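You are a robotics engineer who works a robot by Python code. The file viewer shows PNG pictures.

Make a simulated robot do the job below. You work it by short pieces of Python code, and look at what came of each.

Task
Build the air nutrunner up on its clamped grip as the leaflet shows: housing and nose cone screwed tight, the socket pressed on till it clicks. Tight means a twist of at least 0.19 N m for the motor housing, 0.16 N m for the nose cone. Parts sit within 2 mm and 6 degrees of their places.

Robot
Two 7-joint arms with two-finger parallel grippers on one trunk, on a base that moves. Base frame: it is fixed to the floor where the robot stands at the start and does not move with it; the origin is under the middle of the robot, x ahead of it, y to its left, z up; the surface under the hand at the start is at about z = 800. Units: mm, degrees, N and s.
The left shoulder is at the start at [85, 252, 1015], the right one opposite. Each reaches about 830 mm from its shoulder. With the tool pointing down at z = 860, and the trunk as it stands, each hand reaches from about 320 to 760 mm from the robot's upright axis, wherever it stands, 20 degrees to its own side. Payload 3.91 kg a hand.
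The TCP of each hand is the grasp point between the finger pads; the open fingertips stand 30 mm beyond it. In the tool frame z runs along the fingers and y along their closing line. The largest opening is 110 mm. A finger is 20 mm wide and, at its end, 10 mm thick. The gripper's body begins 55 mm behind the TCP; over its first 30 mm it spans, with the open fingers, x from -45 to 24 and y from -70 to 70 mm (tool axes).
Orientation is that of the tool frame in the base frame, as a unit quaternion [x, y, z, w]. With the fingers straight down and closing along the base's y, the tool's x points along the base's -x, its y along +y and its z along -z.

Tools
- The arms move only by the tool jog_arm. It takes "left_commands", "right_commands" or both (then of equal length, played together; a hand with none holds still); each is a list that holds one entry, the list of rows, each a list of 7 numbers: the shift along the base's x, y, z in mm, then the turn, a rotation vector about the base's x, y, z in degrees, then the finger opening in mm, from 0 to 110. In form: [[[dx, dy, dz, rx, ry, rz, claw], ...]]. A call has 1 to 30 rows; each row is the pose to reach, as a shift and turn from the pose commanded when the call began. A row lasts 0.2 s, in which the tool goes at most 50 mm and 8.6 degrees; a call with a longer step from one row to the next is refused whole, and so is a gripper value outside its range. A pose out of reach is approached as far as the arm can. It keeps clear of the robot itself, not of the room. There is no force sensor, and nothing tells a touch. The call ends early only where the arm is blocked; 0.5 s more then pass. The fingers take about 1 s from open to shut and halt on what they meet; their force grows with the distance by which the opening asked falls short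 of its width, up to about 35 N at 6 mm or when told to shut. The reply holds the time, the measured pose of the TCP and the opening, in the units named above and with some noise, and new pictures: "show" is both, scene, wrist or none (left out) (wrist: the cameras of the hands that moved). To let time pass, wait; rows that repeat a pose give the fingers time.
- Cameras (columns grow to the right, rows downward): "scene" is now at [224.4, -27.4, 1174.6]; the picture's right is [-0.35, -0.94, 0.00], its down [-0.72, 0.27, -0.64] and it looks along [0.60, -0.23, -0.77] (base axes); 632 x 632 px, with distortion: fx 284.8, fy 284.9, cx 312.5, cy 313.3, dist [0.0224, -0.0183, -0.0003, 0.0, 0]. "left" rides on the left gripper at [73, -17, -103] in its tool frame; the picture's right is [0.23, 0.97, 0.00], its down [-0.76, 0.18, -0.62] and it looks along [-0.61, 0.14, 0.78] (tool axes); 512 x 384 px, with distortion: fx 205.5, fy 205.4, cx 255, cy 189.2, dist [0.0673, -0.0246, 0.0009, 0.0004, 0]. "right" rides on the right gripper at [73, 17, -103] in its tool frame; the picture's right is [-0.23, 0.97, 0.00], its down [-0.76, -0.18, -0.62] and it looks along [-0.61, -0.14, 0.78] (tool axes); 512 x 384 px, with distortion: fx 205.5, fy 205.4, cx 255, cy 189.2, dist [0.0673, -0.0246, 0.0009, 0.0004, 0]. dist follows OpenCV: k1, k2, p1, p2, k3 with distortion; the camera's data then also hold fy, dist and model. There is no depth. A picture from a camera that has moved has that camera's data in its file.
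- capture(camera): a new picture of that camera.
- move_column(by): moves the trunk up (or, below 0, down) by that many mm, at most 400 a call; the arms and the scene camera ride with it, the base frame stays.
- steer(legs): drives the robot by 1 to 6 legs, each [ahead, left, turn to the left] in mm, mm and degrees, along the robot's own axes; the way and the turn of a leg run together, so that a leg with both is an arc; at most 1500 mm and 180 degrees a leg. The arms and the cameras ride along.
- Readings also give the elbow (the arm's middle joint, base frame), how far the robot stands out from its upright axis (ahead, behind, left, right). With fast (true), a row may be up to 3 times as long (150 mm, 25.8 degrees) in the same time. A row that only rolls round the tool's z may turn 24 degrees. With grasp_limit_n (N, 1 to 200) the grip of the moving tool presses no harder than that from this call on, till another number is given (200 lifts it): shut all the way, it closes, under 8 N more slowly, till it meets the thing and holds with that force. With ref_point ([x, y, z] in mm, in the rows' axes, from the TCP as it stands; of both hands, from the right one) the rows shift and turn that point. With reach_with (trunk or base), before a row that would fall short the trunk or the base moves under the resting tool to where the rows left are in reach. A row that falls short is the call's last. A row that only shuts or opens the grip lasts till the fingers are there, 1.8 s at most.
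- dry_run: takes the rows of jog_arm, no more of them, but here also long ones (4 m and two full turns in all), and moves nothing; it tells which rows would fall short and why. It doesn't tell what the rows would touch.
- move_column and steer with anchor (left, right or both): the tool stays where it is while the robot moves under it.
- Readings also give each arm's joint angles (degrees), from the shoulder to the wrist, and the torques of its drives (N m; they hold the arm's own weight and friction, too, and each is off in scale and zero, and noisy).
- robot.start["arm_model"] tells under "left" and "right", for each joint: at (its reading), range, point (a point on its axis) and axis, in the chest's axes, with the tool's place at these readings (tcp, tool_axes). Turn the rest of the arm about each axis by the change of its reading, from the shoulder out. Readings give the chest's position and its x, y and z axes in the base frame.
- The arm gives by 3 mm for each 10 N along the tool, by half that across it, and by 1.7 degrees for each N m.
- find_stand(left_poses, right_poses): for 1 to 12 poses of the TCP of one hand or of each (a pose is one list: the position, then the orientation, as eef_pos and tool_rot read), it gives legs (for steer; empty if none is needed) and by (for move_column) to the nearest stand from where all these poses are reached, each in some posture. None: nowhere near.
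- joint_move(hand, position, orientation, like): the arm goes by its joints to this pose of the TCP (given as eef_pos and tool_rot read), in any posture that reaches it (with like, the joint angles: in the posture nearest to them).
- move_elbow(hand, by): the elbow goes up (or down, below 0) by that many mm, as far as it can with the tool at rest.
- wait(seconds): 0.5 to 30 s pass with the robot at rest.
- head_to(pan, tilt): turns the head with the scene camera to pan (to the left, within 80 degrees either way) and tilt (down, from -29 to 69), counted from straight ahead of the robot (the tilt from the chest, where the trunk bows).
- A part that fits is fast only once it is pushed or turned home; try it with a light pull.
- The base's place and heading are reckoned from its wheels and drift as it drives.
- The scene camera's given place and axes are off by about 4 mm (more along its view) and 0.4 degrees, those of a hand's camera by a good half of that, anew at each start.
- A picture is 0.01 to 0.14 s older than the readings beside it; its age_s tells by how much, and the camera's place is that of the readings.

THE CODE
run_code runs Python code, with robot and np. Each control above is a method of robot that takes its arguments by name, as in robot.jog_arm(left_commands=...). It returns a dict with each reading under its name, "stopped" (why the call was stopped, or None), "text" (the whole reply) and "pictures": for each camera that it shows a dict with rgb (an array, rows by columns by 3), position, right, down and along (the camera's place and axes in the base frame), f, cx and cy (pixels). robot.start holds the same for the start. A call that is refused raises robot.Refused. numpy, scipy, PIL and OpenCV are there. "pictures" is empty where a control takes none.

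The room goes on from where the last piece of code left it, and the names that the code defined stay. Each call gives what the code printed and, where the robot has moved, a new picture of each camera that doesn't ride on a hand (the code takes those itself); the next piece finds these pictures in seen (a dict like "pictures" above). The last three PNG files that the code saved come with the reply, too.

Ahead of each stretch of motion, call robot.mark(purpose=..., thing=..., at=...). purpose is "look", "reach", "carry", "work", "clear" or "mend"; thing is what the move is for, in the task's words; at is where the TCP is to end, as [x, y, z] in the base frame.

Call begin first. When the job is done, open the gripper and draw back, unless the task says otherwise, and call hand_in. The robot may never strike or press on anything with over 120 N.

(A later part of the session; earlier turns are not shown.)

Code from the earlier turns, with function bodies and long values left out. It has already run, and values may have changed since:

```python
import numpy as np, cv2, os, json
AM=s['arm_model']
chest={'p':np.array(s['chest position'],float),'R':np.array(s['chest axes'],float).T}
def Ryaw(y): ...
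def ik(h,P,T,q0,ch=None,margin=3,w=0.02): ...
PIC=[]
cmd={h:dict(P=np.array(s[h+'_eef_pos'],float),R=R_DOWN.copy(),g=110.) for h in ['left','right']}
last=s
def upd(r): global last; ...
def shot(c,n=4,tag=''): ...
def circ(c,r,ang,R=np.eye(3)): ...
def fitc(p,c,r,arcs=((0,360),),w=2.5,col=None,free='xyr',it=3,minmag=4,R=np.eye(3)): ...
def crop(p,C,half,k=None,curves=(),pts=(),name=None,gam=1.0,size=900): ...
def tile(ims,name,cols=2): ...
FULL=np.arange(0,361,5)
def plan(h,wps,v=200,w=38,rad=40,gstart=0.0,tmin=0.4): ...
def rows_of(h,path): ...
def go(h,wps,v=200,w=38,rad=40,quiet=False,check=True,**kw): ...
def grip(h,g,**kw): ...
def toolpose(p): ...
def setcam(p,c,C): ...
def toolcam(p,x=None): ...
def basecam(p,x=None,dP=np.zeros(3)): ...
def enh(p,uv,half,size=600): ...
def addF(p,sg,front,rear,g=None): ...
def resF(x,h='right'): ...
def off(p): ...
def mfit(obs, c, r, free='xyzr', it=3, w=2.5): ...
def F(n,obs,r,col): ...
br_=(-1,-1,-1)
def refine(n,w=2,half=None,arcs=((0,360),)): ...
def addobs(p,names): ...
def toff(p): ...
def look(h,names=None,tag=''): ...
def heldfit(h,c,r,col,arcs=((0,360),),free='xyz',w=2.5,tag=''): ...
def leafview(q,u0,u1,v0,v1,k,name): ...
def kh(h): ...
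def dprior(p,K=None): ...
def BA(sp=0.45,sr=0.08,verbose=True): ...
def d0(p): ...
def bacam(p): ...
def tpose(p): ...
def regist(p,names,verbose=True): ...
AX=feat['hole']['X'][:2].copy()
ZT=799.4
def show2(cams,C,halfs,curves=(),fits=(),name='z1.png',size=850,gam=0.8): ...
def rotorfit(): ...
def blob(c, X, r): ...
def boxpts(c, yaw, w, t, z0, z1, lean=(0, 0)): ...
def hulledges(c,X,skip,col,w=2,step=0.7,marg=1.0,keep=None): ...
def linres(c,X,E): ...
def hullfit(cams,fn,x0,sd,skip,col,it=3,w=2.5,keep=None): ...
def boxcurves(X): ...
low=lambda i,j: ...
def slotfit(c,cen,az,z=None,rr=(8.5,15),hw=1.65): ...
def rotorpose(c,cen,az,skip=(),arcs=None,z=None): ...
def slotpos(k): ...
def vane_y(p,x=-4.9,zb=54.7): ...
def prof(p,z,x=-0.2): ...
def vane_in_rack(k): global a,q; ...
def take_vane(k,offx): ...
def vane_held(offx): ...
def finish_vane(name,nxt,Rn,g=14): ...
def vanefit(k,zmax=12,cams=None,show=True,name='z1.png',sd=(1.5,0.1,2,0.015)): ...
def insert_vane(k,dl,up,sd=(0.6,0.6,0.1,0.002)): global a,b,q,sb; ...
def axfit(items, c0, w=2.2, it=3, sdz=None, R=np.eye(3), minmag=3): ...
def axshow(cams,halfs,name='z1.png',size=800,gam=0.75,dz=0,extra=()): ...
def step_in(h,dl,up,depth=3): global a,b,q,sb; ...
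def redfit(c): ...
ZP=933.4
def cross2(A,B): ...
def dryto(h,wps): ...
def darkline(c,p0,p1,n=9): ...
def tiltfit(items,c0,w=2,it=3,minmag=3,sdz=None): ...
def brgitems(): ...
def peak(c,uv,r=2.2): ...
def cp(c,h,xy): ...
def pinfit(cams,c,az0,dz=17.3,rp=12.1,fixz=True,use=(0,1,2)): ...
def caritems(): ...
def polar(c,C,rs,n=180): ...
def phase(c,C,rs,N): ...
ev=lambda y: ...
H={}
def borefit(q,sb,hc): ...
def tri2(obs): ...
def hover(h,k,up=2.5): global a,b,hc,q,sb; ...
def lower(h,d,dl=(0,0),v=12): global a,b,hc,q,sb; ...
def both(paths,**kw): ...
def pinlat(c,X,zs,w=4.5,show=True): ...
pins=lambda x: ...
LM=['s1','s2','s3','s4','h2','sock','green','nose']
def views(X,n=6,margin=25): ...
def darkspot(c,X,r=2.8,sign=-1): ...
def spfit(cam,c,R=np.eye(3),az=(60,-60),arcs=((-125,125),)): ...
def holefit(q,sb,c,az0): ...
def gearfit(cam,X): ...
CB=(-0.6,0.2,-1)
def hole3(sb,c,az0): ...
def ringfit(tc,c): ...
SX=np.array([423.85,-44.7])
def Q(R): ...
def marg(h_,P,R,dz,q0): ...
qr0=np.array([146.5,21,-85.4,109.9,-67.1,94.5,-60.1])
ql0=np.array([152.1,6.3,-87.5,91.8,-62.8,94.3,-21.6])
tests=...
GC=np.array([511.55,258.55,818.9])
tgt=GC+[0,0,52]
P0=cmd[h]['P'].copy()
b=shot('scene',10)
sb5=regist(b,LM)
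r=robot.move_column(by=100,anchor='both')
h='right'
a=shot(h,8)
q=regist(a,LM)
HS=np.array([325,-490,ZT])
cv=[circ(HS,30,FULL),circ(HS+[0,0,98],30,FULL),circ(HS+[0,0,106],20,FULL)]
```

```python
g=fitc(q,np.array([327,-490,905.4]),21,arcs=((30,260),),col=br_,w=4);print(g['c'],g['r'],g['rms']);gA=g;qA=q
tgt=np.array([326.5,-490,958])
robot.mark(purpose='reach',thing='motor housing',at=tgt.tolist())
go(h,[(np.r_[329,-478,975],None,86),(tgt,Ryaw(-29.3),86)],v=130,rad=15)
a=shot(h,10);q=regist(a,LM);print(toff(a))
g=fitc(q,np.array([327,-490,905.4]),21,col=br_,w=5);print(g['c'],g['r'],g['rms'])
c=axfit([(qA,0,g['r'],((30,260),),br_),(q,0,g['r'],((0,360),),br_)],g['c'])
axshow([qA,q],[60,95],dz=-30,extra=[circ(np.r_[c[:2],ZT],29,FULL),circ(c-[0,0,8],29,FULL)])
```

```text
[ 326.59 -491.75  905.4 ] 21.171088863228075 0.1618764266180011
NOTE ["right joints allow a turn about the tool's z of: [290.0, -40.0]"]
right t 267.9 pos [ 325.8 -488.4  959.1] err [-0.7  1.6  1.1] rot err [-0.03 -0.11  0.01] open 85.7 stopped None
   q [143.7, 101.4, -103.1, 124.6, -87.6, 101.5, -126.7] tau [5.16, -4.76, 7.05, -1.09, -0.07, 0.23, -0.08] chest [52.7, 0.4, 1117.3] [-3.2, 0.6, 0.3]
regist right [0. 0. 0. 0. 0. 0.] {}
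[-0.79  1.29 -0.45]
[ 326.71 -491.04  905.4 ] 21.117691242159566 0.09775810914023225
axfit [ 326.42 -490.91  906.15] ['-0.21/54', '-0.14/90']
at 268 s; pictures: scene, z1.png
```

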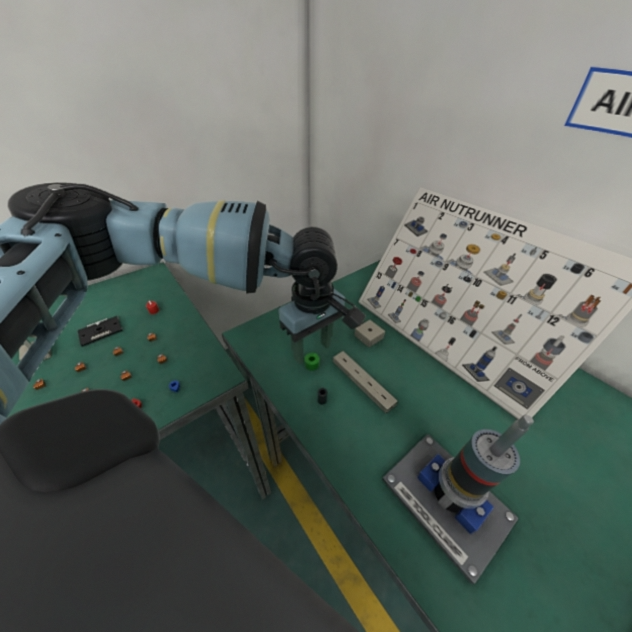

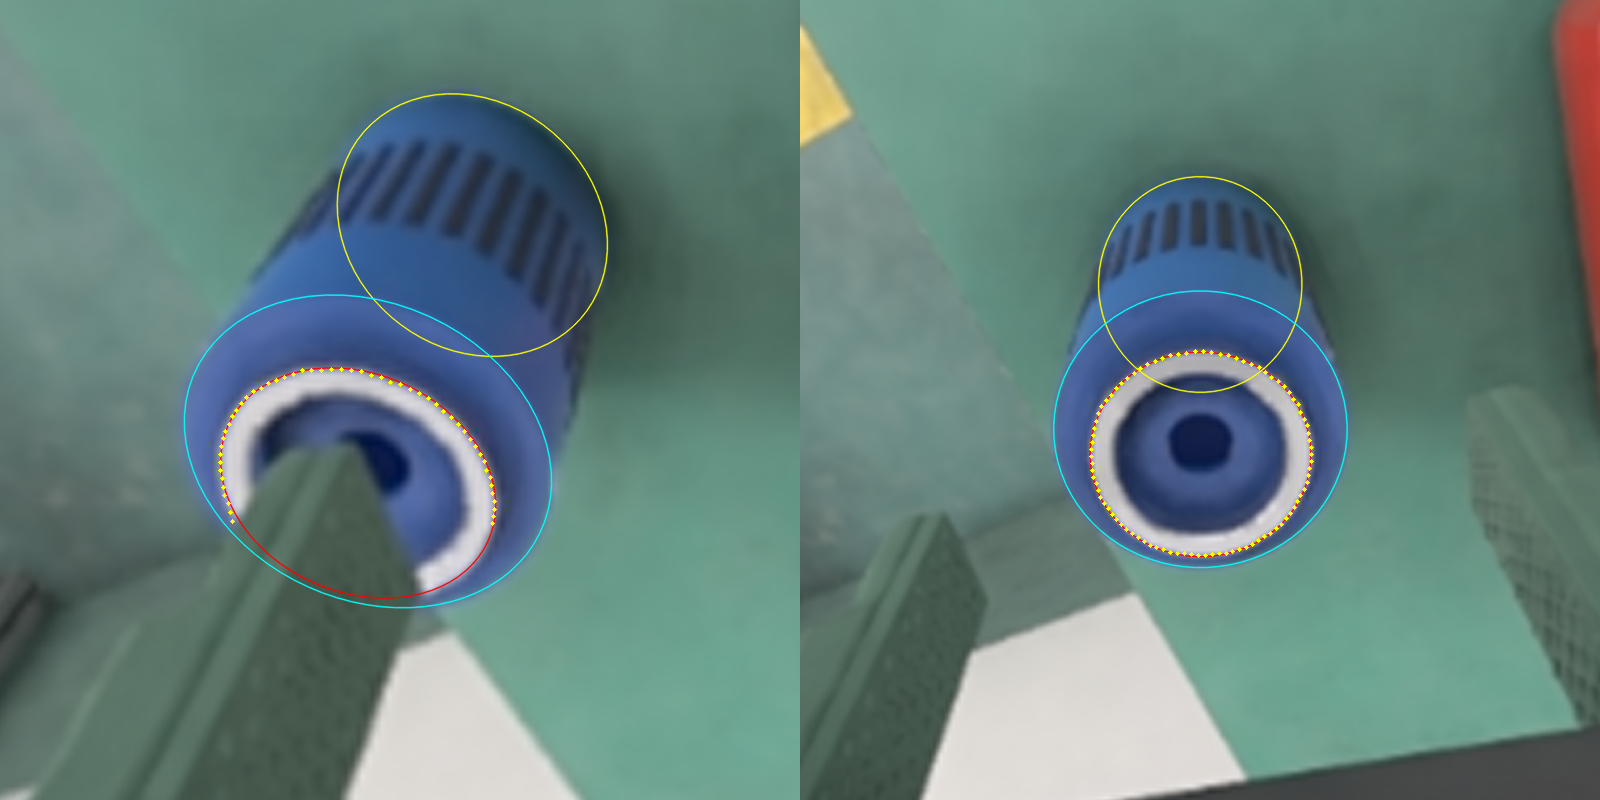

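```python
cv=[circ(np.r_[AX,878.7],25,FULL),circ(np.r_[AX,868],25,FULL),circ(np.r_[AX,868],30,FULL),circ(np.r_[AX,862],30,FULL)]
vs=views(np.r_[AX,872],40);print([(v[0],v[1],v[2]) for v in vs if v[1]<20])
c11=bacam(PIC[9]);c5=bacam(PIC[0])
tile([crop(sb5,np.r_[AX,872],36,size=800,gam=0.8,curves=cv),crop(sb5,np.r_[AX,872],36,size=800,gam=0.8),crop(c11,np.r_[AX,872],55,size=800,gam=0.8,curves=cv),crop(c5,np.r_[AX,872],30,size=800,gam=0.8,curves=cv)],'v.png',2)
```

```text
[(np.float64(0.77), 13, 'right'), (np.float64(0.78), 11, 'right'), (np.float64(0.8), 15, 'right'), (np.float64(0.81), 19, 'right'), (np.float64(0.87), 9, 'right')]
at 268 s; pictures: v.png
```

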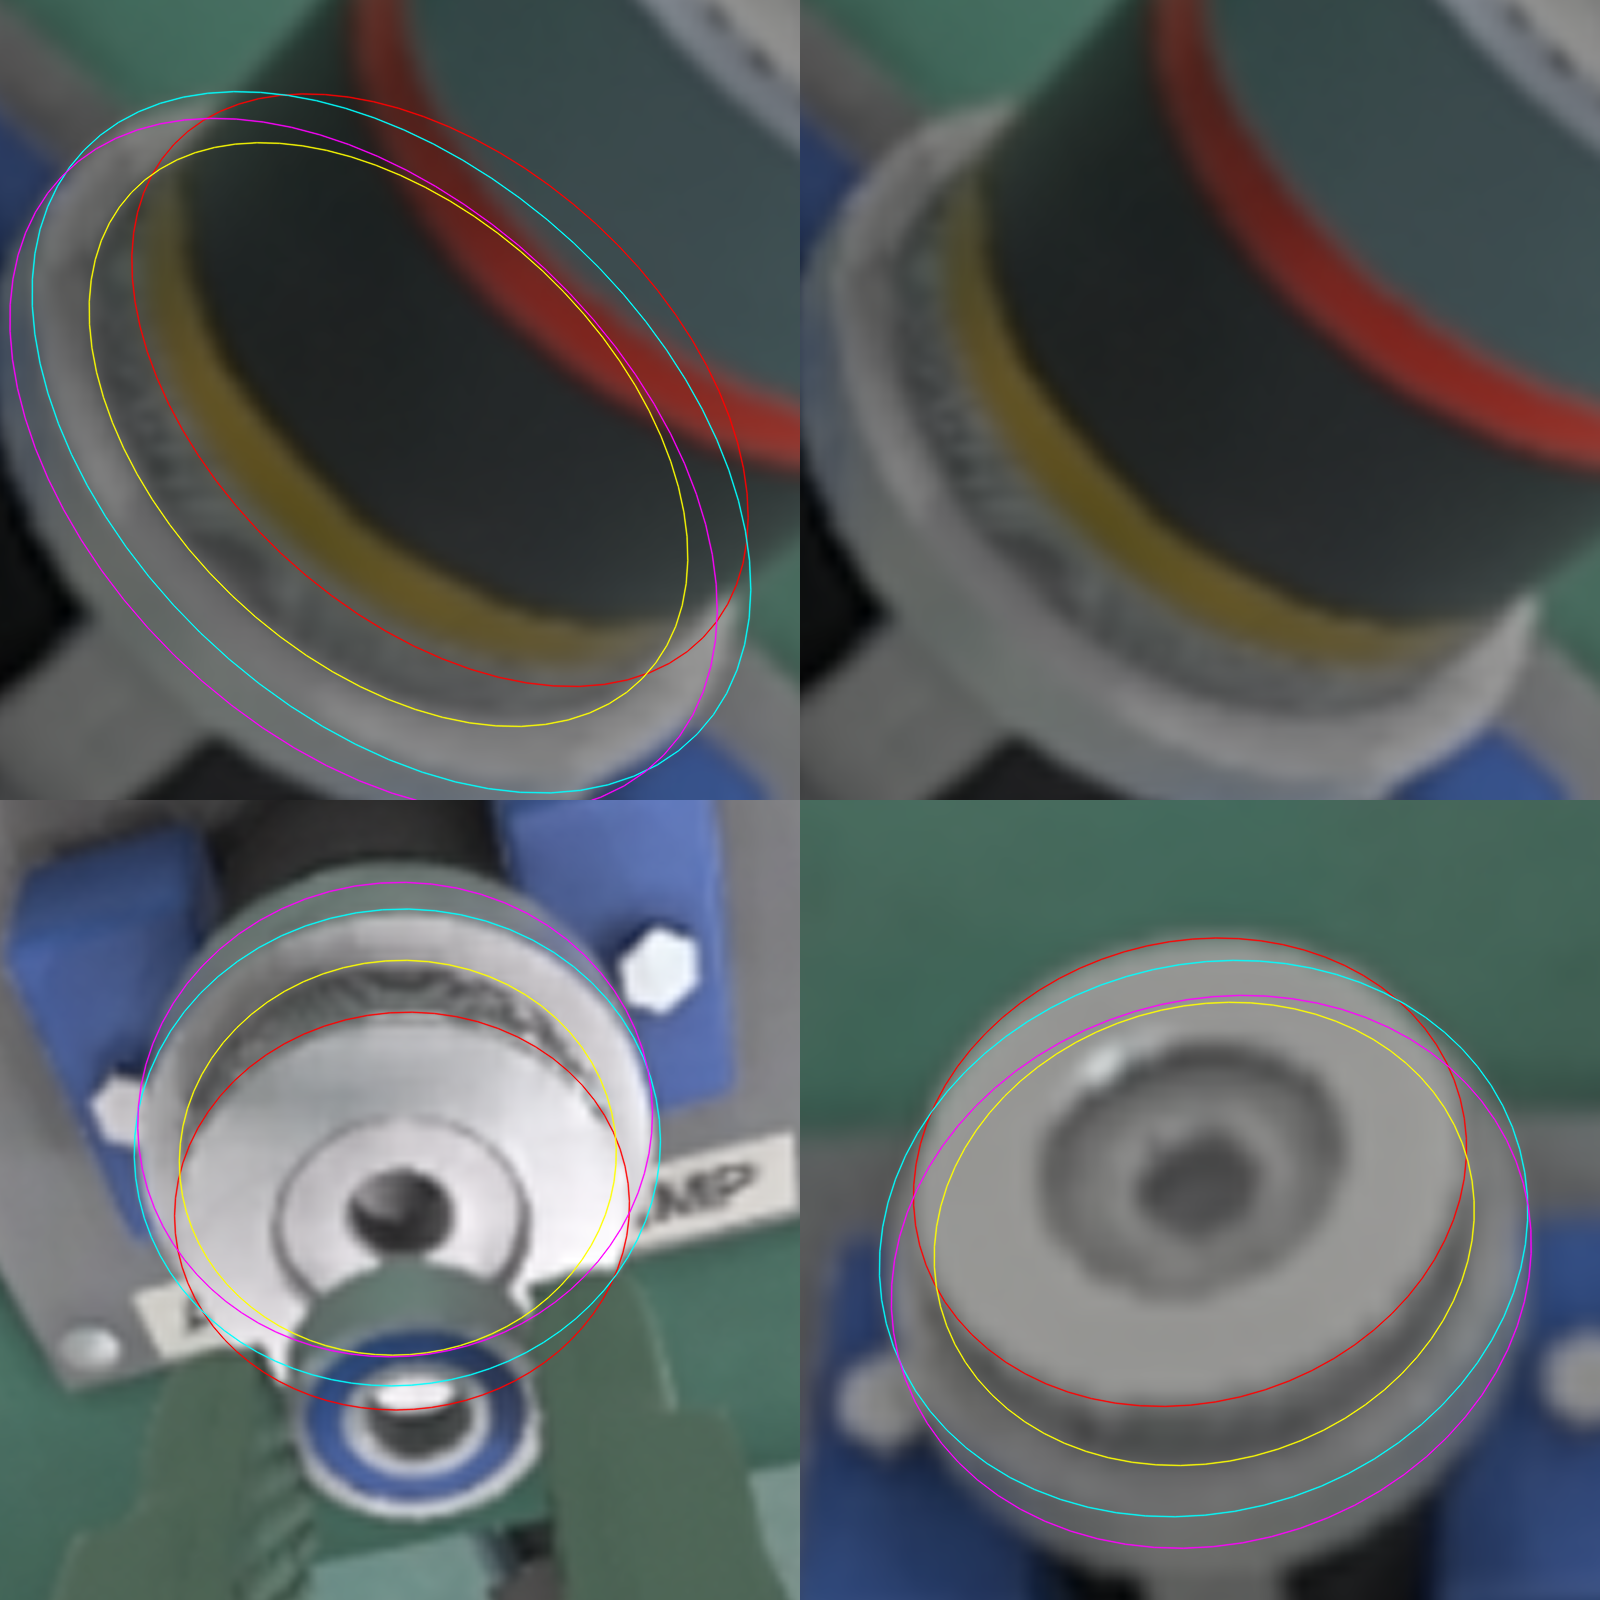

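```python
HSc=np.array([326.5,-491.0,906.1]);TR=np.r_[HSc[:2],911.4]-np.array([-0.6,0.6,-0.5])
go(h,[(np.r_[TR[:2],938],None,76),(TR,None,76)],v=65,rad=6,quiet=True)
grip(h,0,grasp_limit_n=200)
ag=shot(h,6);qg=regist(ag,LM)
robot.mark(purpose='carry',thing='motor housing',at=(TR+[0,0,45]).tolist())
go(h,[(TR+[0,0,45],None)],v=70)
a=shot(h,8);zt=tpose(ag)[0][2]-906.1;print(zt,toff(ag))
def hsfit(tc,c):
    g=fitc(tc,c,21.05,arcs=((-180,180),),col=br_,w=3,free='xyz');g2=fitc(tc,c,21.05,arcs=((-180,180),),col=br_,w=3,free='xyr');print('xyz',g['c'],'xyr',g2['c'],round(g2['r'],2),round(g2['rms'],2));return g2
g0=hsfit(toolcam(ag),np.array([0,0,zt]));g=hsfit(toolcam(a),np.array([0,0,zt]))
for p in (ag,a):
    gb=fitc(toolcam(p),g0['c']+[0,0,106.7],29.2,arcs=((-60,60),),col=(0,1,-1),w=3,free='xy');print('bottom',gb['c'],gb['n'])
tile([crop(toolcam(p),g0['c']+[0,0,25],100,size=700,gam=0.8,curves=[circ(gg['c'],gg['r'],FULL),circ(gg['c']+[0,0,106.7],29.2,FULL)],pts=[gg['e']]) for p,gg in ((ag,g0),(a,g))],'v.png',2)
```

```text
NOTE ["right joints allow a turn about the tool's z of: [300.0, -40.0]"]
NOTE ["right joints allow a turn about the tool's z of: [300.0, -40.0]"]
right t 270.8 pos [ 326.2 -490.1  912.2] err [-0.9  1.5  0.3] rot err [ 0.11 -0.03 -0.02] open 57.9 stopped None
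   q [138.4, 102.3, -107.3, 124.7, -92.3, 93.4, -127.7] tau [5.29, -3.75, 7.28, -0.64, 0.08, 0.22, -0.02] chest [52.6, 0.4, 1117.3] [-3.2, 0.6, 0.3]
regist right [0. 0. 0. 0. 0. 0.] {}
NOTE ["right joints allow a turn about the tool's z of: [290.0, -40.0]"]
right t 272.3 pos [ 327.3 -489.9  958.9] err [0.2 1.7 2. ] rot err [0.14 0.08 0.12] open 57.9 stopped None
   q [140.2, 101.2, -100.3, 124.2, -87.3, 100.8, -127.1] tau [5.94, -5.16, 7.66, -1.27, 0.04, 0.29, -0.01] chest [52.7, 0.3, 1117.3] [-3.2, 0.6, 0.3]
5.236935486474408 [-0.68  0.74 -0.56]
xyz [-0.65  0.05  5.01] xyr [-0.8   0.02  5.24] 21.09 0.08
xyz [-0.69  0.06  5.09] xyr [-0.79  0.04  5.24] 21.08 0.11
bottom [ -0.82  -0.66 111.94] 24
bottom [ -0.78  -0.55 111.94] 30
at 272 s; pictures: scene, v.png
```

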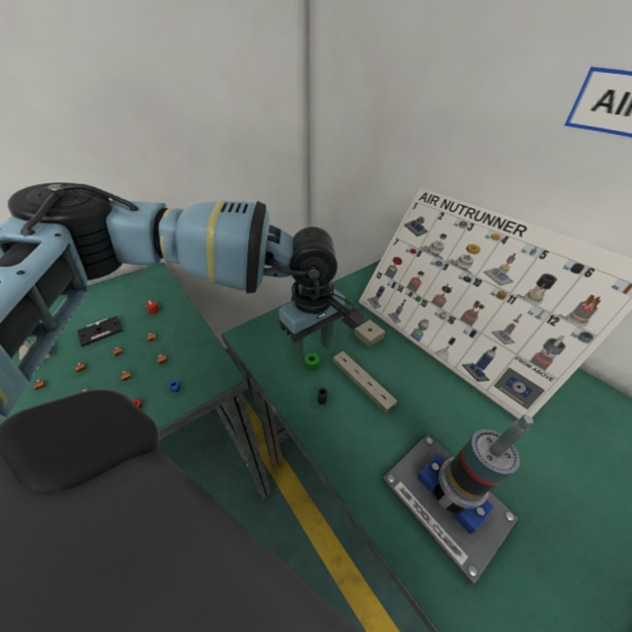

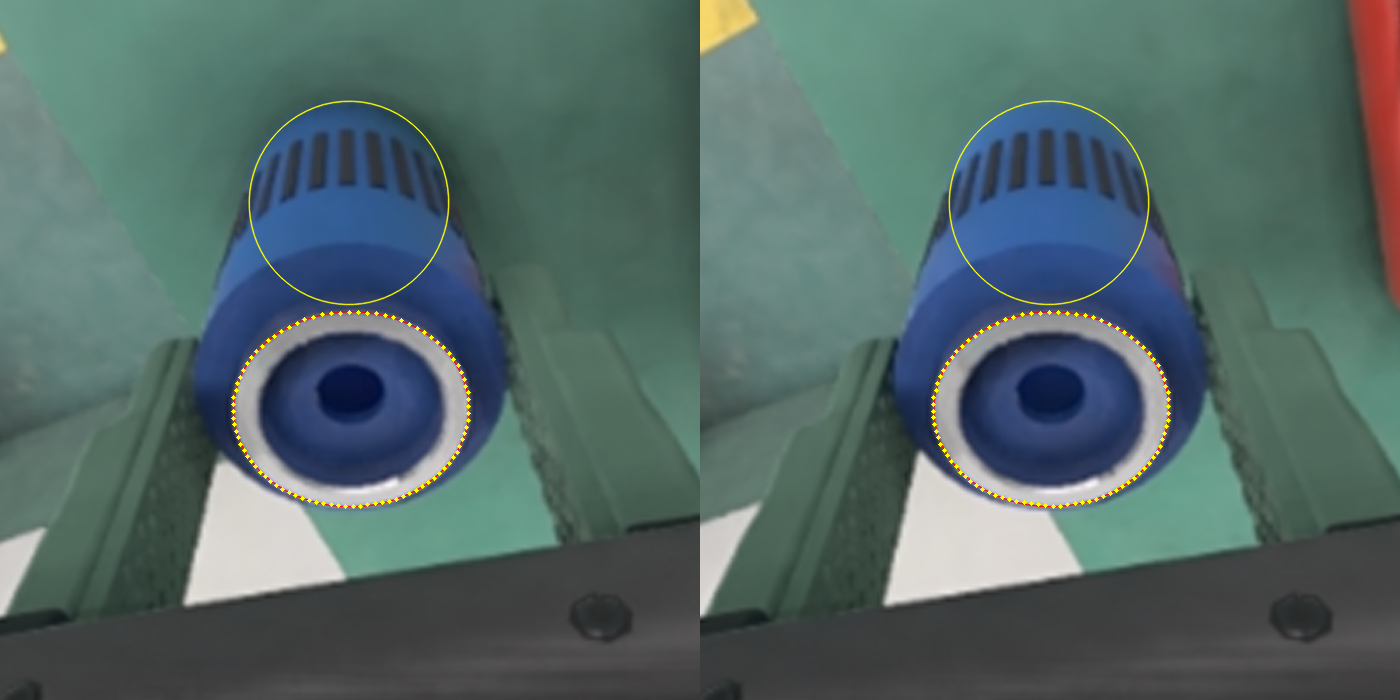

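```python
H['right']=np.array([-0.75,0.04,5.15]);HB=np.array([-0.8,-0.2,111.9])
Rr=Ryaw(70);T=np.r_[423.8,-44.3,964.8]-Rr@HB-[0,-0.4,-0.4]
robot.mark(purpose='carry',thing='motor housing',at=T.tolist())
wps=[(np.r_[385,-410,1010],Ryaw(-20)),(np.r_[440,-220,1115],Ryaw(28)),(np.r_[432,-110,1158],Ryaw(56)),(np.r_[T[:2],1158],Rr),(T,Rr)]
path=plan(h,wps,140,38,15);print(len(path))
qq_=np.array(last['right_joint angles'])
for p in path[::3]:
    qq_,e=ik(h,p[0],p[1],qq_);print(p[0].round(),qq_.round(),round(e,1))
idx=[int(k) for k in np.linspace(0,len(path)-1,min(len(path),28))]
print(robot.dry_run(right_commands=[rows_of(h,[path[k] for k in idx])])['text'])
```

```text
24
[ 330. -487.  960.] [ 140.  100. -100.  124.  -87.  101. -127.] 0.0
[ 368. -434.  994.] [ 142.   89.  -98.  123.  -82.  102. -122.] 0.0
[ 397. -368. 1033.] [ 144.   76.  -96.  121.  -75.  102. -124.] 0.0
[ 418. -298. 1072.] [ 145.   62.  -92.  118.  -69.  102. -131.] 0.0
[ 438. -227. 1111.] [ 146.   49.  -89.  110.  -66.  104. -142.] 0.0
[ 435. -150. 1142.] [ 147.   36.  -85.  104.  -62.  104. -153.] 0.0
[ 427.  -71. 1158.] [ 147.   23.  -82.   98.  -62.  105. -164.] 0.0
[ 423.  -45. 1102.] [ 142.   21.  -84.  102.  -66.   99. -166.] 0.0
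every row is in reach
at 272 s; pictures: scene
```

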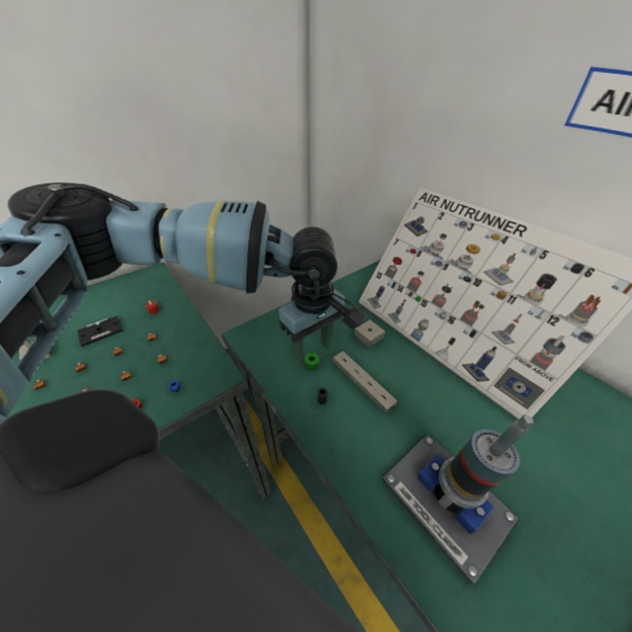

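```python
Rr=Ryaw(66);T=np.r_[423.8,-44.3,964.8]-Rr@HB-[0,-0.4,-0.4]
wps=[(np.r_[385,-410,1010],Ryaw(-20)),(np.r_[440,-220,1118],Ryaw(26)),(np.r_[432,-115,1159],Ryaw(53)),(np.r_[T[:2],1159],Rr),(np.r_[T[:2],1135],Rr),(T,Rr)]
go(h,wps,v=125,rad=12)
a,q,b,sb=look(h)
Pt,Rt=tpose(a);hb=Pt+Rt@HB;print('bottom',hb,toff(a));g=hsfit(toolcam(a),H[h])
cv=[circ(np.r_[423.75,-44.3,960.6],24.2,FULL),circ(np.r_[AX,ZP],24,FULL),circ(hb,29.2,FULL),circ(np.r_[AX,868],29.5,FULL)]
tile([crop(q,np.r_[AX,965],55,size=700,gam=0.7,curves=cv),crop(sb,np.r_[AX,960],58,size=700,gam=0.7,curves=cv)],'v.png',2)
```

```text
NOTE ["right joints allow a turn about the tool's z of: [350.0, -10.0]"]
right t 278.1 pos [ 422.5  -44.1 1077.4] err [-0.79  0.45  0.3 ] rot err [-0.16  0.03 -0.24] open 57.9 stopped None
   q [142.6, 21.1, -88.0, 104.1, -66.5, 94.7, -161.6] tau [16.24, 1.6, 8.07, -3.99, 0.11, 0.28, -0.06] chest [52.6, 0.3, 1114.6] [-3.2, 0.6, 0.3]
regist right [-0.22  0.14  0.17  0.02  0.04  0.02] {'s2': 0.08, 's3': 0.1, 's4': 0.22, 'h2': 0.17}
regist scene [-0.04 -0.29  0.17 -0.09  0.01 -0.01] {'s1': 0.05, 's2': 0.11, 's3': 0.19, 's4': 0.06, 'h2': 0.13, 'green': 0.11}
bottom [423.3  -43.33 964.83] [-0.42  0.99 -0.36]
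xyz [-0.72  0.02  5.11] xyr [-0.75  0.02  5.15] 21.06 0.09
at 278 s; pictures: scene, v.png
```

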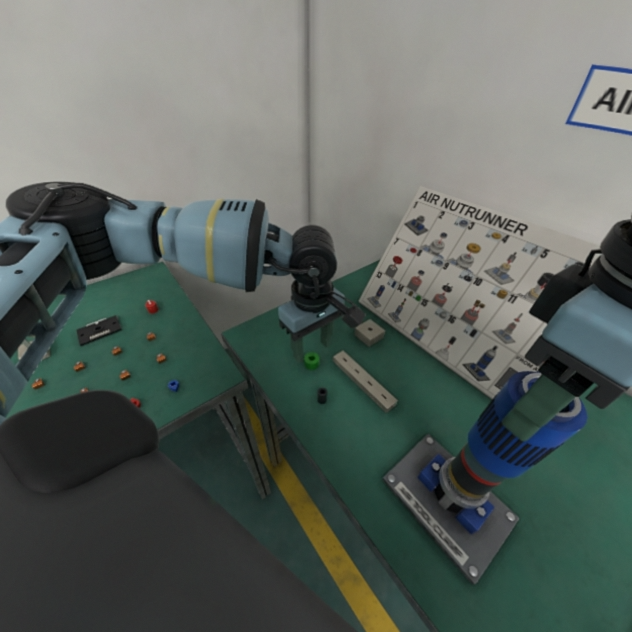

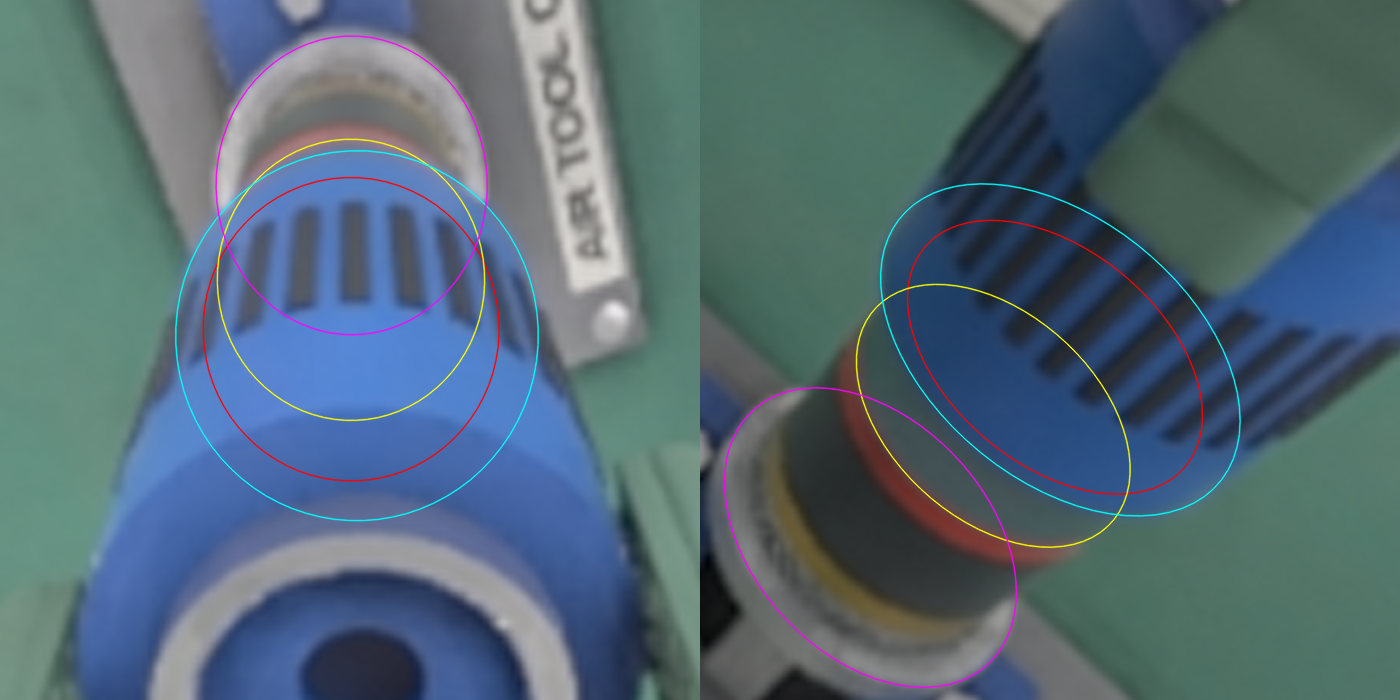

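```python
BB=(0.3,0.5,-1)
c=axfit([(q,0,29.2,((190,300),),BB),(sb,0,29.2,((75,255),),BB)],hb,sdz=0.4)
for cam,arc in ((q,((185,305),)),(sb,((70,260),))):
    g=fitc(cam,hb,29.2,arcs=arc,col=BB,w=2.5);print(g['c'],g['r'],g['n'],g['rms'])
axshow([q,sb],[50,40])
print('red',axfit([(q,0,24,((200,290),),(-1,0,0.3)),(sb,0,24,((95,235),),(-1,0,0.3))],np.r_[AX,924.3],sdz=0.3))
g=fitc(sb5,np.r_[423.7,-44.3,960.6],24.2,arcs=((30,300),),col=CB,w=2.5,free='xyr');print('ring',g['c'],g['r'])
g=fitc(sb5,np.r_[423.7,-44.3,959.7],19,arcs=((30,300),),col=br_,w=1.5,free='xyr');print('disc',g['c'],g['r']);hole3(sb5,np.r_[SX,959.7],40.2)
```

```text
axfit [423.28 -43.44 964.79] ['0.05/28', '-0.00/45']
[423.36 -43.54 964.83] 29.218190273661712 30 0.31124687812765855
[423.25 -43.36 964.83] 29.204260970794312 43 0.20924252465448595
axfit [424.13 -44.61 924.29] ['0.09/21', '0.00/35']
red [424.13 -44.61 924.29]
ring [424.15 -44.42 960.6 ] 24.08957747555127
disc [424.13 -44.98 959.7 ] 18.680552561741116
[423.87 -44.94 959.7 ]
at 278 s; pictures: z1.png
```

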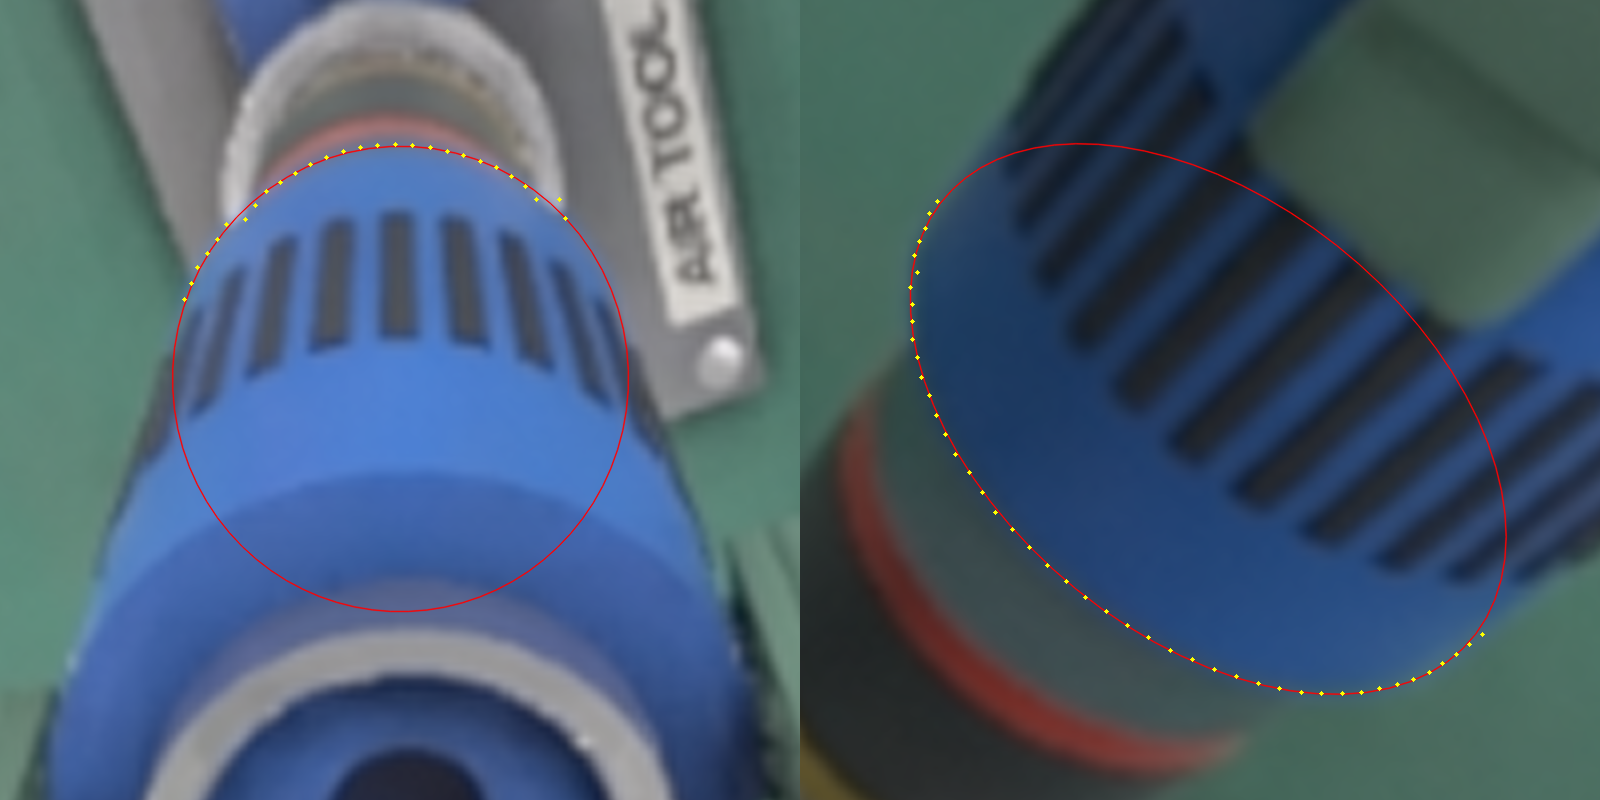

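```python
def hsloc():
    global hb,ht
    Pt,Rt=tpose(a);hb=Pt+Rt@HB;ht=Pt+Rt@H['right']
    c=axfit([(q,0,29.2,((190,300),),BB),(sb,0,29.2,((75,255),),BB)],hb,sdz=0.4);print('by pose',hb,'top',ht,'toff',toff(a));return c
go(h,[(cmd[h]['P']+[0.45,-0.5,-2.5],None)],v=6,quiet=True)
a,q,b,sb=look(h);c=hsloc()
```

```text
NOTE ["right joints allow a turn about the tool's z of: [350.0, -10.0]"]
regist right [ 0.06  0.16 -0.1   0.01 -0.01 -0.01] {'s2': 0.13, 's3': 0.06, 's4': 0.17, 'h2': 0.22}
regist scene [-0.07 -0.35  0.24 -0.08  0.01 -0.01] {'s1': 0.07, 's2': 0.12, 's3': 0.16, 's4': 0.05, 'h2': 0.1, 'green': 0.12}
axfit [423.98 -43.99 963.04] ['-0.01/28', '0.04/45']
by pose [423.94 -43.92 963.18] top [ 423.96  -43.48 1069.93] toff [-0.03  0.88  0.49]
at 279 s; pictures: scene
```

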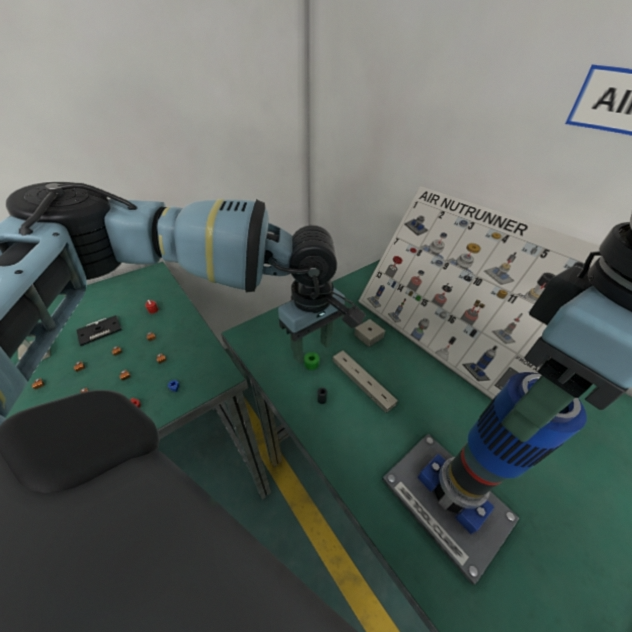

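```python
dz=step_in(h,[0.0,-0.35],2.5,depth=4);c=hsloc();g=hsfit(toolcam(a),H[h])
```

```text
NOTE ["right joints allow a turn about the tool's z of: [350.0, -10.0]"]
regist right [ 0.15  0.26  0.04  0.03 -0.03  0.  ] {'s2': 0.09, 's3': 0.13, 's4': 0.21, 'h2': 0.18}
regist scene [-0.06 -0.34  0.12 -0.09  0.01 -0.01] {'s1': 0.06, 's2': 0.13, 's3': 0.2, 's4': 0.03, 'h2': 0.09, 'sock': 0.15, 'green': 0.11}
went down 6.92 of 6.50 dtau [-0.24 -0.77 -0.03 -0.2  -0.06 -0.03 -0.03] [-0.34  0.57  0.07]
axfit [423.78 -44.49 956.04] ['-0.02/28', '0.04/45']
by pose [423.7  -44.52 956.26] top [ 423.67  -44.14 1063.01] toff [-0.34  0.57  0.07]
xyz [-0.71  0.02  5.1 ] xyr [-0.75  0.02  5.15] 21.06 0.09
at 281 s; pictures: scene
```

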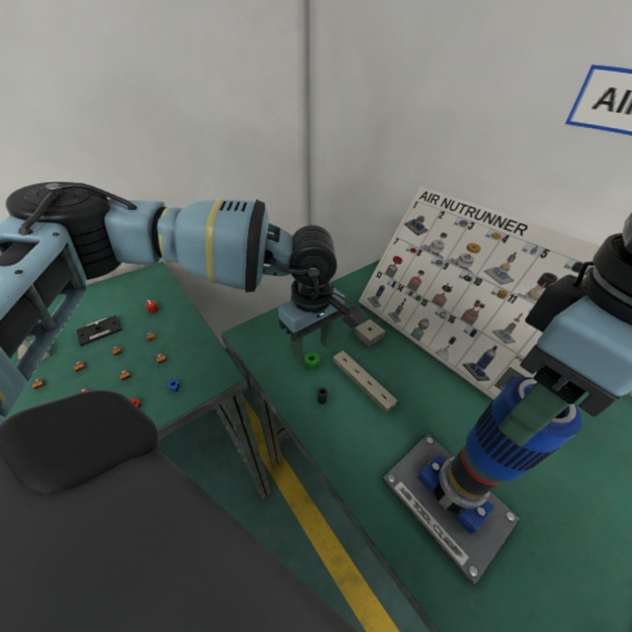

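```python
lower(h,27,(0.1,-0.1),v=16);c=hsloc();g=hsfit(toolcam(a),H[h])
tile([crop(q,ht,70,size=700,gam=0.7),crop(sb,np.r_[AX,940],70,size=700,gam=0.7)],'v.png',2)
```

```text
NOTE ["right joints allow a turn about the tool's z of: [350.0, -10.0]"]
regist right [ 0.04 -0.13  0.01 -0.02 -0.01 -0.  ] {'s2': 0.11, 's3': 0.13, 's4': 0.27, 'h2': 0.15}
regist scene [-0.05 -0.3   0.22 -0.08  0.01 -0.02] {'s1': 0.07, 's2': 0.13, 's3': 0.15, 's4': 0.06, 'h2': 0.16, 'green': 0.08}
went down 26.99 of 27.00 dtau [0.03 0.99 0.21 0.72 0.02 0.   0.04] [0.06 0.82 0.07] held [ 424.16  -44.   1036.02]
axfit [424.11 -44.48 928.91] ['0.08/28', '0.06/45']
by pose [424.13 -44.45 929.27] top [ 424.16  -44.   1036.02] toff [0.06 0.82 0.07]
xyz [-0.71  0.02  5.11] xyr [-0.74  0.02  5.15] 21.06 0.1
at 283 s; pictures: scene, v.png
```

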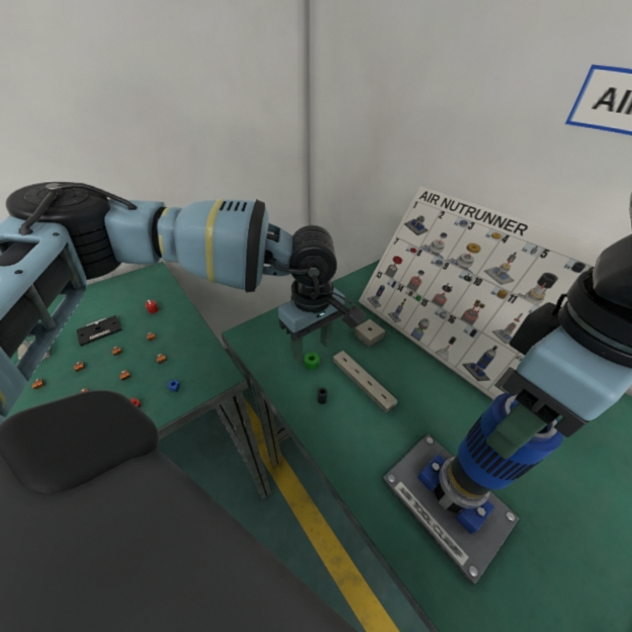

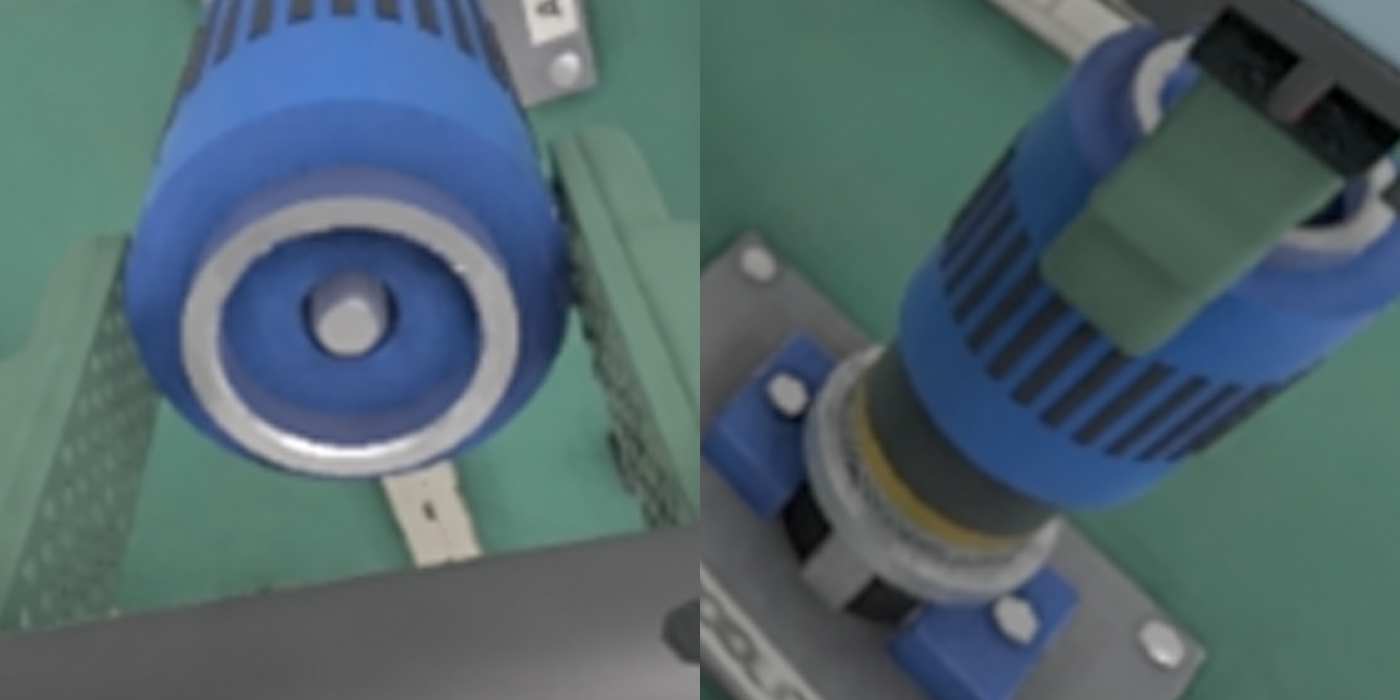

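```python
lower(h,12,(-0.05,-0.2),v=12);g=hsfit(toolcam(a),H[h]);c=hsloc()
if toff(a)[2]<1.2 and abs(g['c'][0]+0.75)<0.3:
    lower(h,hb[2]-880.5,(0,0),v=24);g=hsfit(toolcam(a),H[h]);c=hsloc()
tile([crop(q,ht,70,size=700,gam=0.7),crop(sb,np.r_[AX,900],60,size=700,gam=0.7)],'v.png',2)
```

```text
NOTE ["right joints allow a turn about the tool's z of: [350.0, -10.0]"]
regist right [ 0.03  0.18  0.39  0.03 -0.01 -0.06] {'s2': 0.21, 's3': 0.2, 's4': 0.14, 'h2': 0.27}
regist scene [-0.06 -0.32  0.21 -0.08  0.01 -0.02] {'s1': 0.08, 's2': 0.15, 's3': 0.18, 's4': 0.04, 'h2': 0.12, 'green': 0.09}
went down 12.14 of 12.00 dtau [ 0.09 -0.18  0.02  0.12 -0.01 -0.02  0.  ] [-0.71  0.27 -0.07] held [ 423.34  -44.75 1023.88]
xyz [-0.72  0.03  5.12] xyr [-0.74  0.02  5.15] 21.06 0.09
axfit [423.66 -45.03 917.08] ['-0.07/27', '0.07/45']
by pose [423.41 -45.12 917.13] top [ 423.34  -44.75 1023.88] toff [-0.71  0.27 -0.07]
NOTE ["right joints allow a turn about the tool's z of: [350.0, -10.0]"]
regist right [-0.12  0.2  -0.02 -0.    0.02  0.05] {'s2': 0.08, 's4': 0.21, 'h2': 0.25}
regist scene [ 0.14 -0.27 -0.18 -0.09  0.01 -0.03] {'s1': 0.14, 's2': 0.14, 's3': 0.18, 's4': 0.06, 'h2': 0.1, 'sock': 0.08, 'green': 0.07}
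went down 37.20 of 36.63 dtau [ 0.32 -0.71  0.12  0.41 -0.02  0.01 -0.02] [-0.04  0.83 -0.64] held [424.01 -44.19 986.68]
xyz [-0.69  0.03  5.04] xyr [-0.77  0.01  5.15] 21.07 0.09
axfit [424.62 -44.82 880.03] ['-0.00/27', '-0.02/40']
by pose [424.03 -44.7  879.93] top [424.01 -44.19 986.68] toff [-0.04  0.83 -0.64]
at 288 s; pictures: scene, v.png
```

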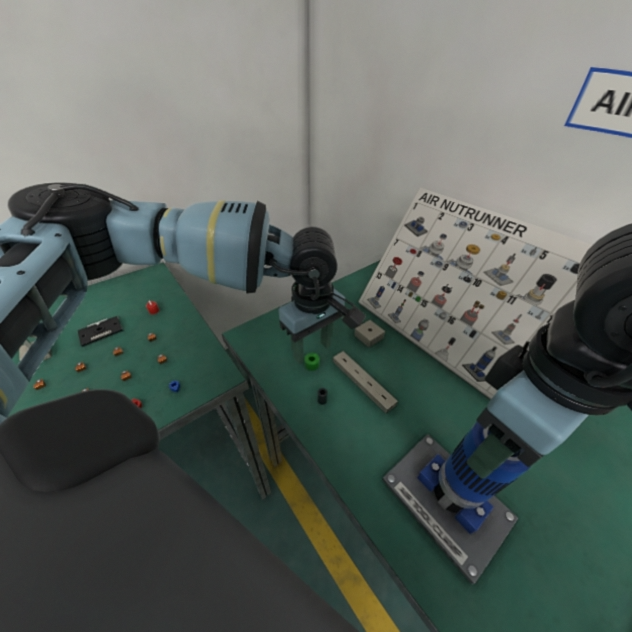

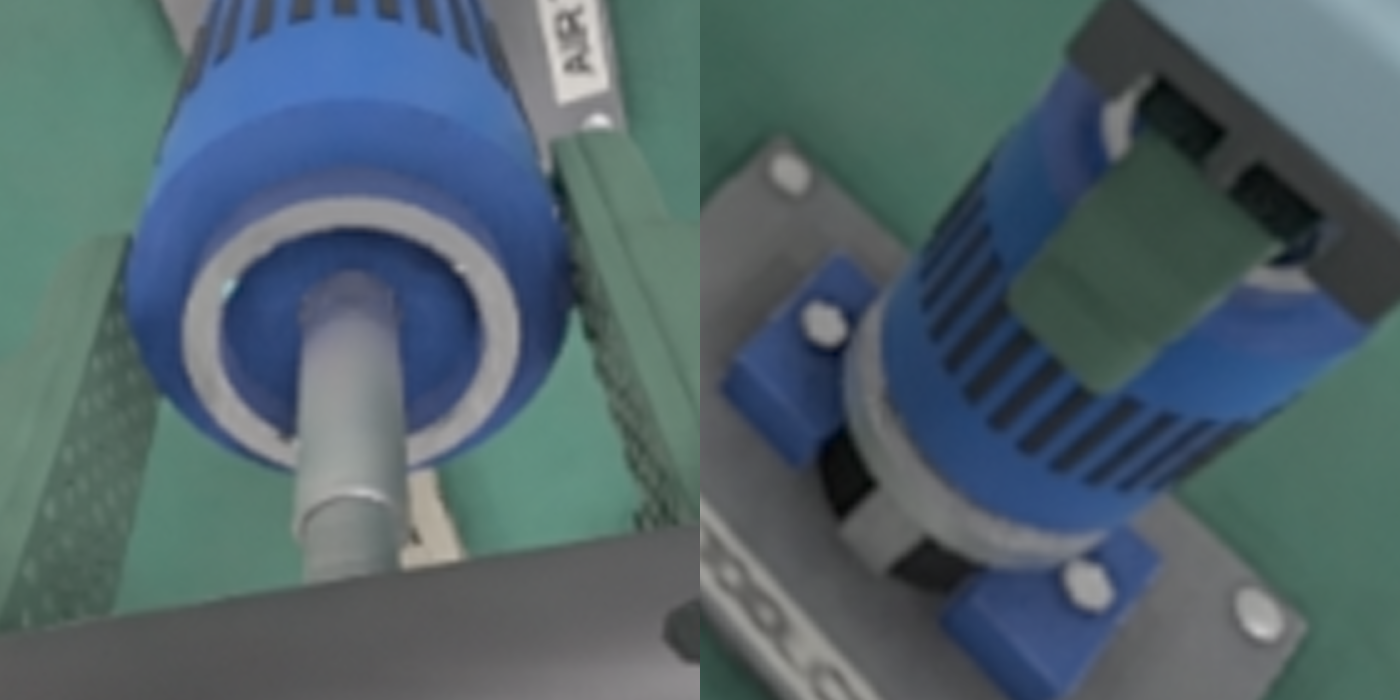

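```python
robot.mark(purpose='work',thing='motor housing',at=(cmd[h]['P']-[0,0,6]).tolist())
for i in range(3):
    lower(h,3.5,(0,0),v=7);g=hsfit(toolcam(a),H[h]);Pt,Rt=tpose(a);print('bottom',Pt+Rt@HB)
    if toff(a)[2]>0.7 or abs(g['c'][0]+0.75)>0.3: break
c=hsloc()
tile([crop(q,ht,70,size=700,gam=0.7),crop(sb,np.r_[AX,890],50,size=700,gam=0.7)],'v.png',2)
```

```text
NOTE ["right joints allow a turn about the tool's z of: [350.0, -10.0]"]
regist right [-0.24 -0.35 -0.12 -0.08  0.03  0.03] {'s2': 0.14, 's4': 0.27, 'h2': 0.29}
regist scene [ 0.2  -0.28 -0.27 -0.08  0.01 -0.04] {'s1': 0.17, 's2': 0.15, 's3': 0.16, 's4': 0.06, 'h2': 0.11, 'sock': 0.08, 'green': 0.04}
went down 3.15 of 3.50 dtau [-0.33  0.68  0.04  0.17  0.01  0.02  0.02] [-0.56  0.38 -0.28] held [423.49 -44.63 983.53]
xyz [-0.7   0.03  5.07] xyr [-0.75  0.02  5.15] 21.07 0.08
bottom [423.52 -44.99 876.78]
NOTE ["right joints allow a turn about the tool's z of: [350.0, -10.0]"]
regist right [ 0.22  0.08  0.09 -0.02 -0.03  0.09] {'s2': 0.04, 's4': 0.26, 'h2': 0.23}
regist scene [ 0.12 -0.36 -0.19 -0.09  0.02  0.  ] {'s1': 0.1, 's2': 0.06, 's3': 0.16, 's4': 0.12, 'h2': 0.1, 'sock': 0.07}
went down 3.63 of 3.50 dtau [-0.2  -0.33  0.21  0.13  0.58  0.11 -0.09] [ 0.02  1.03 -0.42] held [424.08 -44.   979.9 ]
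xyz [-0.72  0.02  5.2 ] xyr [-0.68  0.03  5.15] 21.04 0.06
bottom [424.18 -44.55 873.15]
NOTE ["right joints allow a turn about the tool's z of: [350.0, -10.0]"]
regist right [ 0.21 -0.19  0.07 -0.05 -0.03  0.09] {'s2': 0.04, 's4': 0.29, 'h2': 0.22}
regist scene [ 0.17 -0.34 -0.16 -0.08  0.01 -0.04] {'s1': 0.17, 's2': 0.12, 's3': 0.19, 's4': 0.11, 'h2': 0.11, 'sock': 0.08, 'green': 0.09}
went down 0.00 of 3.50 dtau [-3.13 -0.46 -3.07  1.08 -0.3  -0.04 -0.01] [-0.03  1.13  3.08] held [424.03 -43.9  979.9 ]
xyz [-0.74  0.    5.22] xyr [-0.69  0.01  5.15] 21.04 0.07
bottom [424.19 -44.42 873.15]
axfit [424.4  -44.22 873.18] ['0.02/27', '-0.05/37']
by pose [424.19 -44.42 873.15] top [424.03 -43.9  979.9 ] toff [-0.03  1.13  3.08]
at 291 s; pictures: scene, v.png
```

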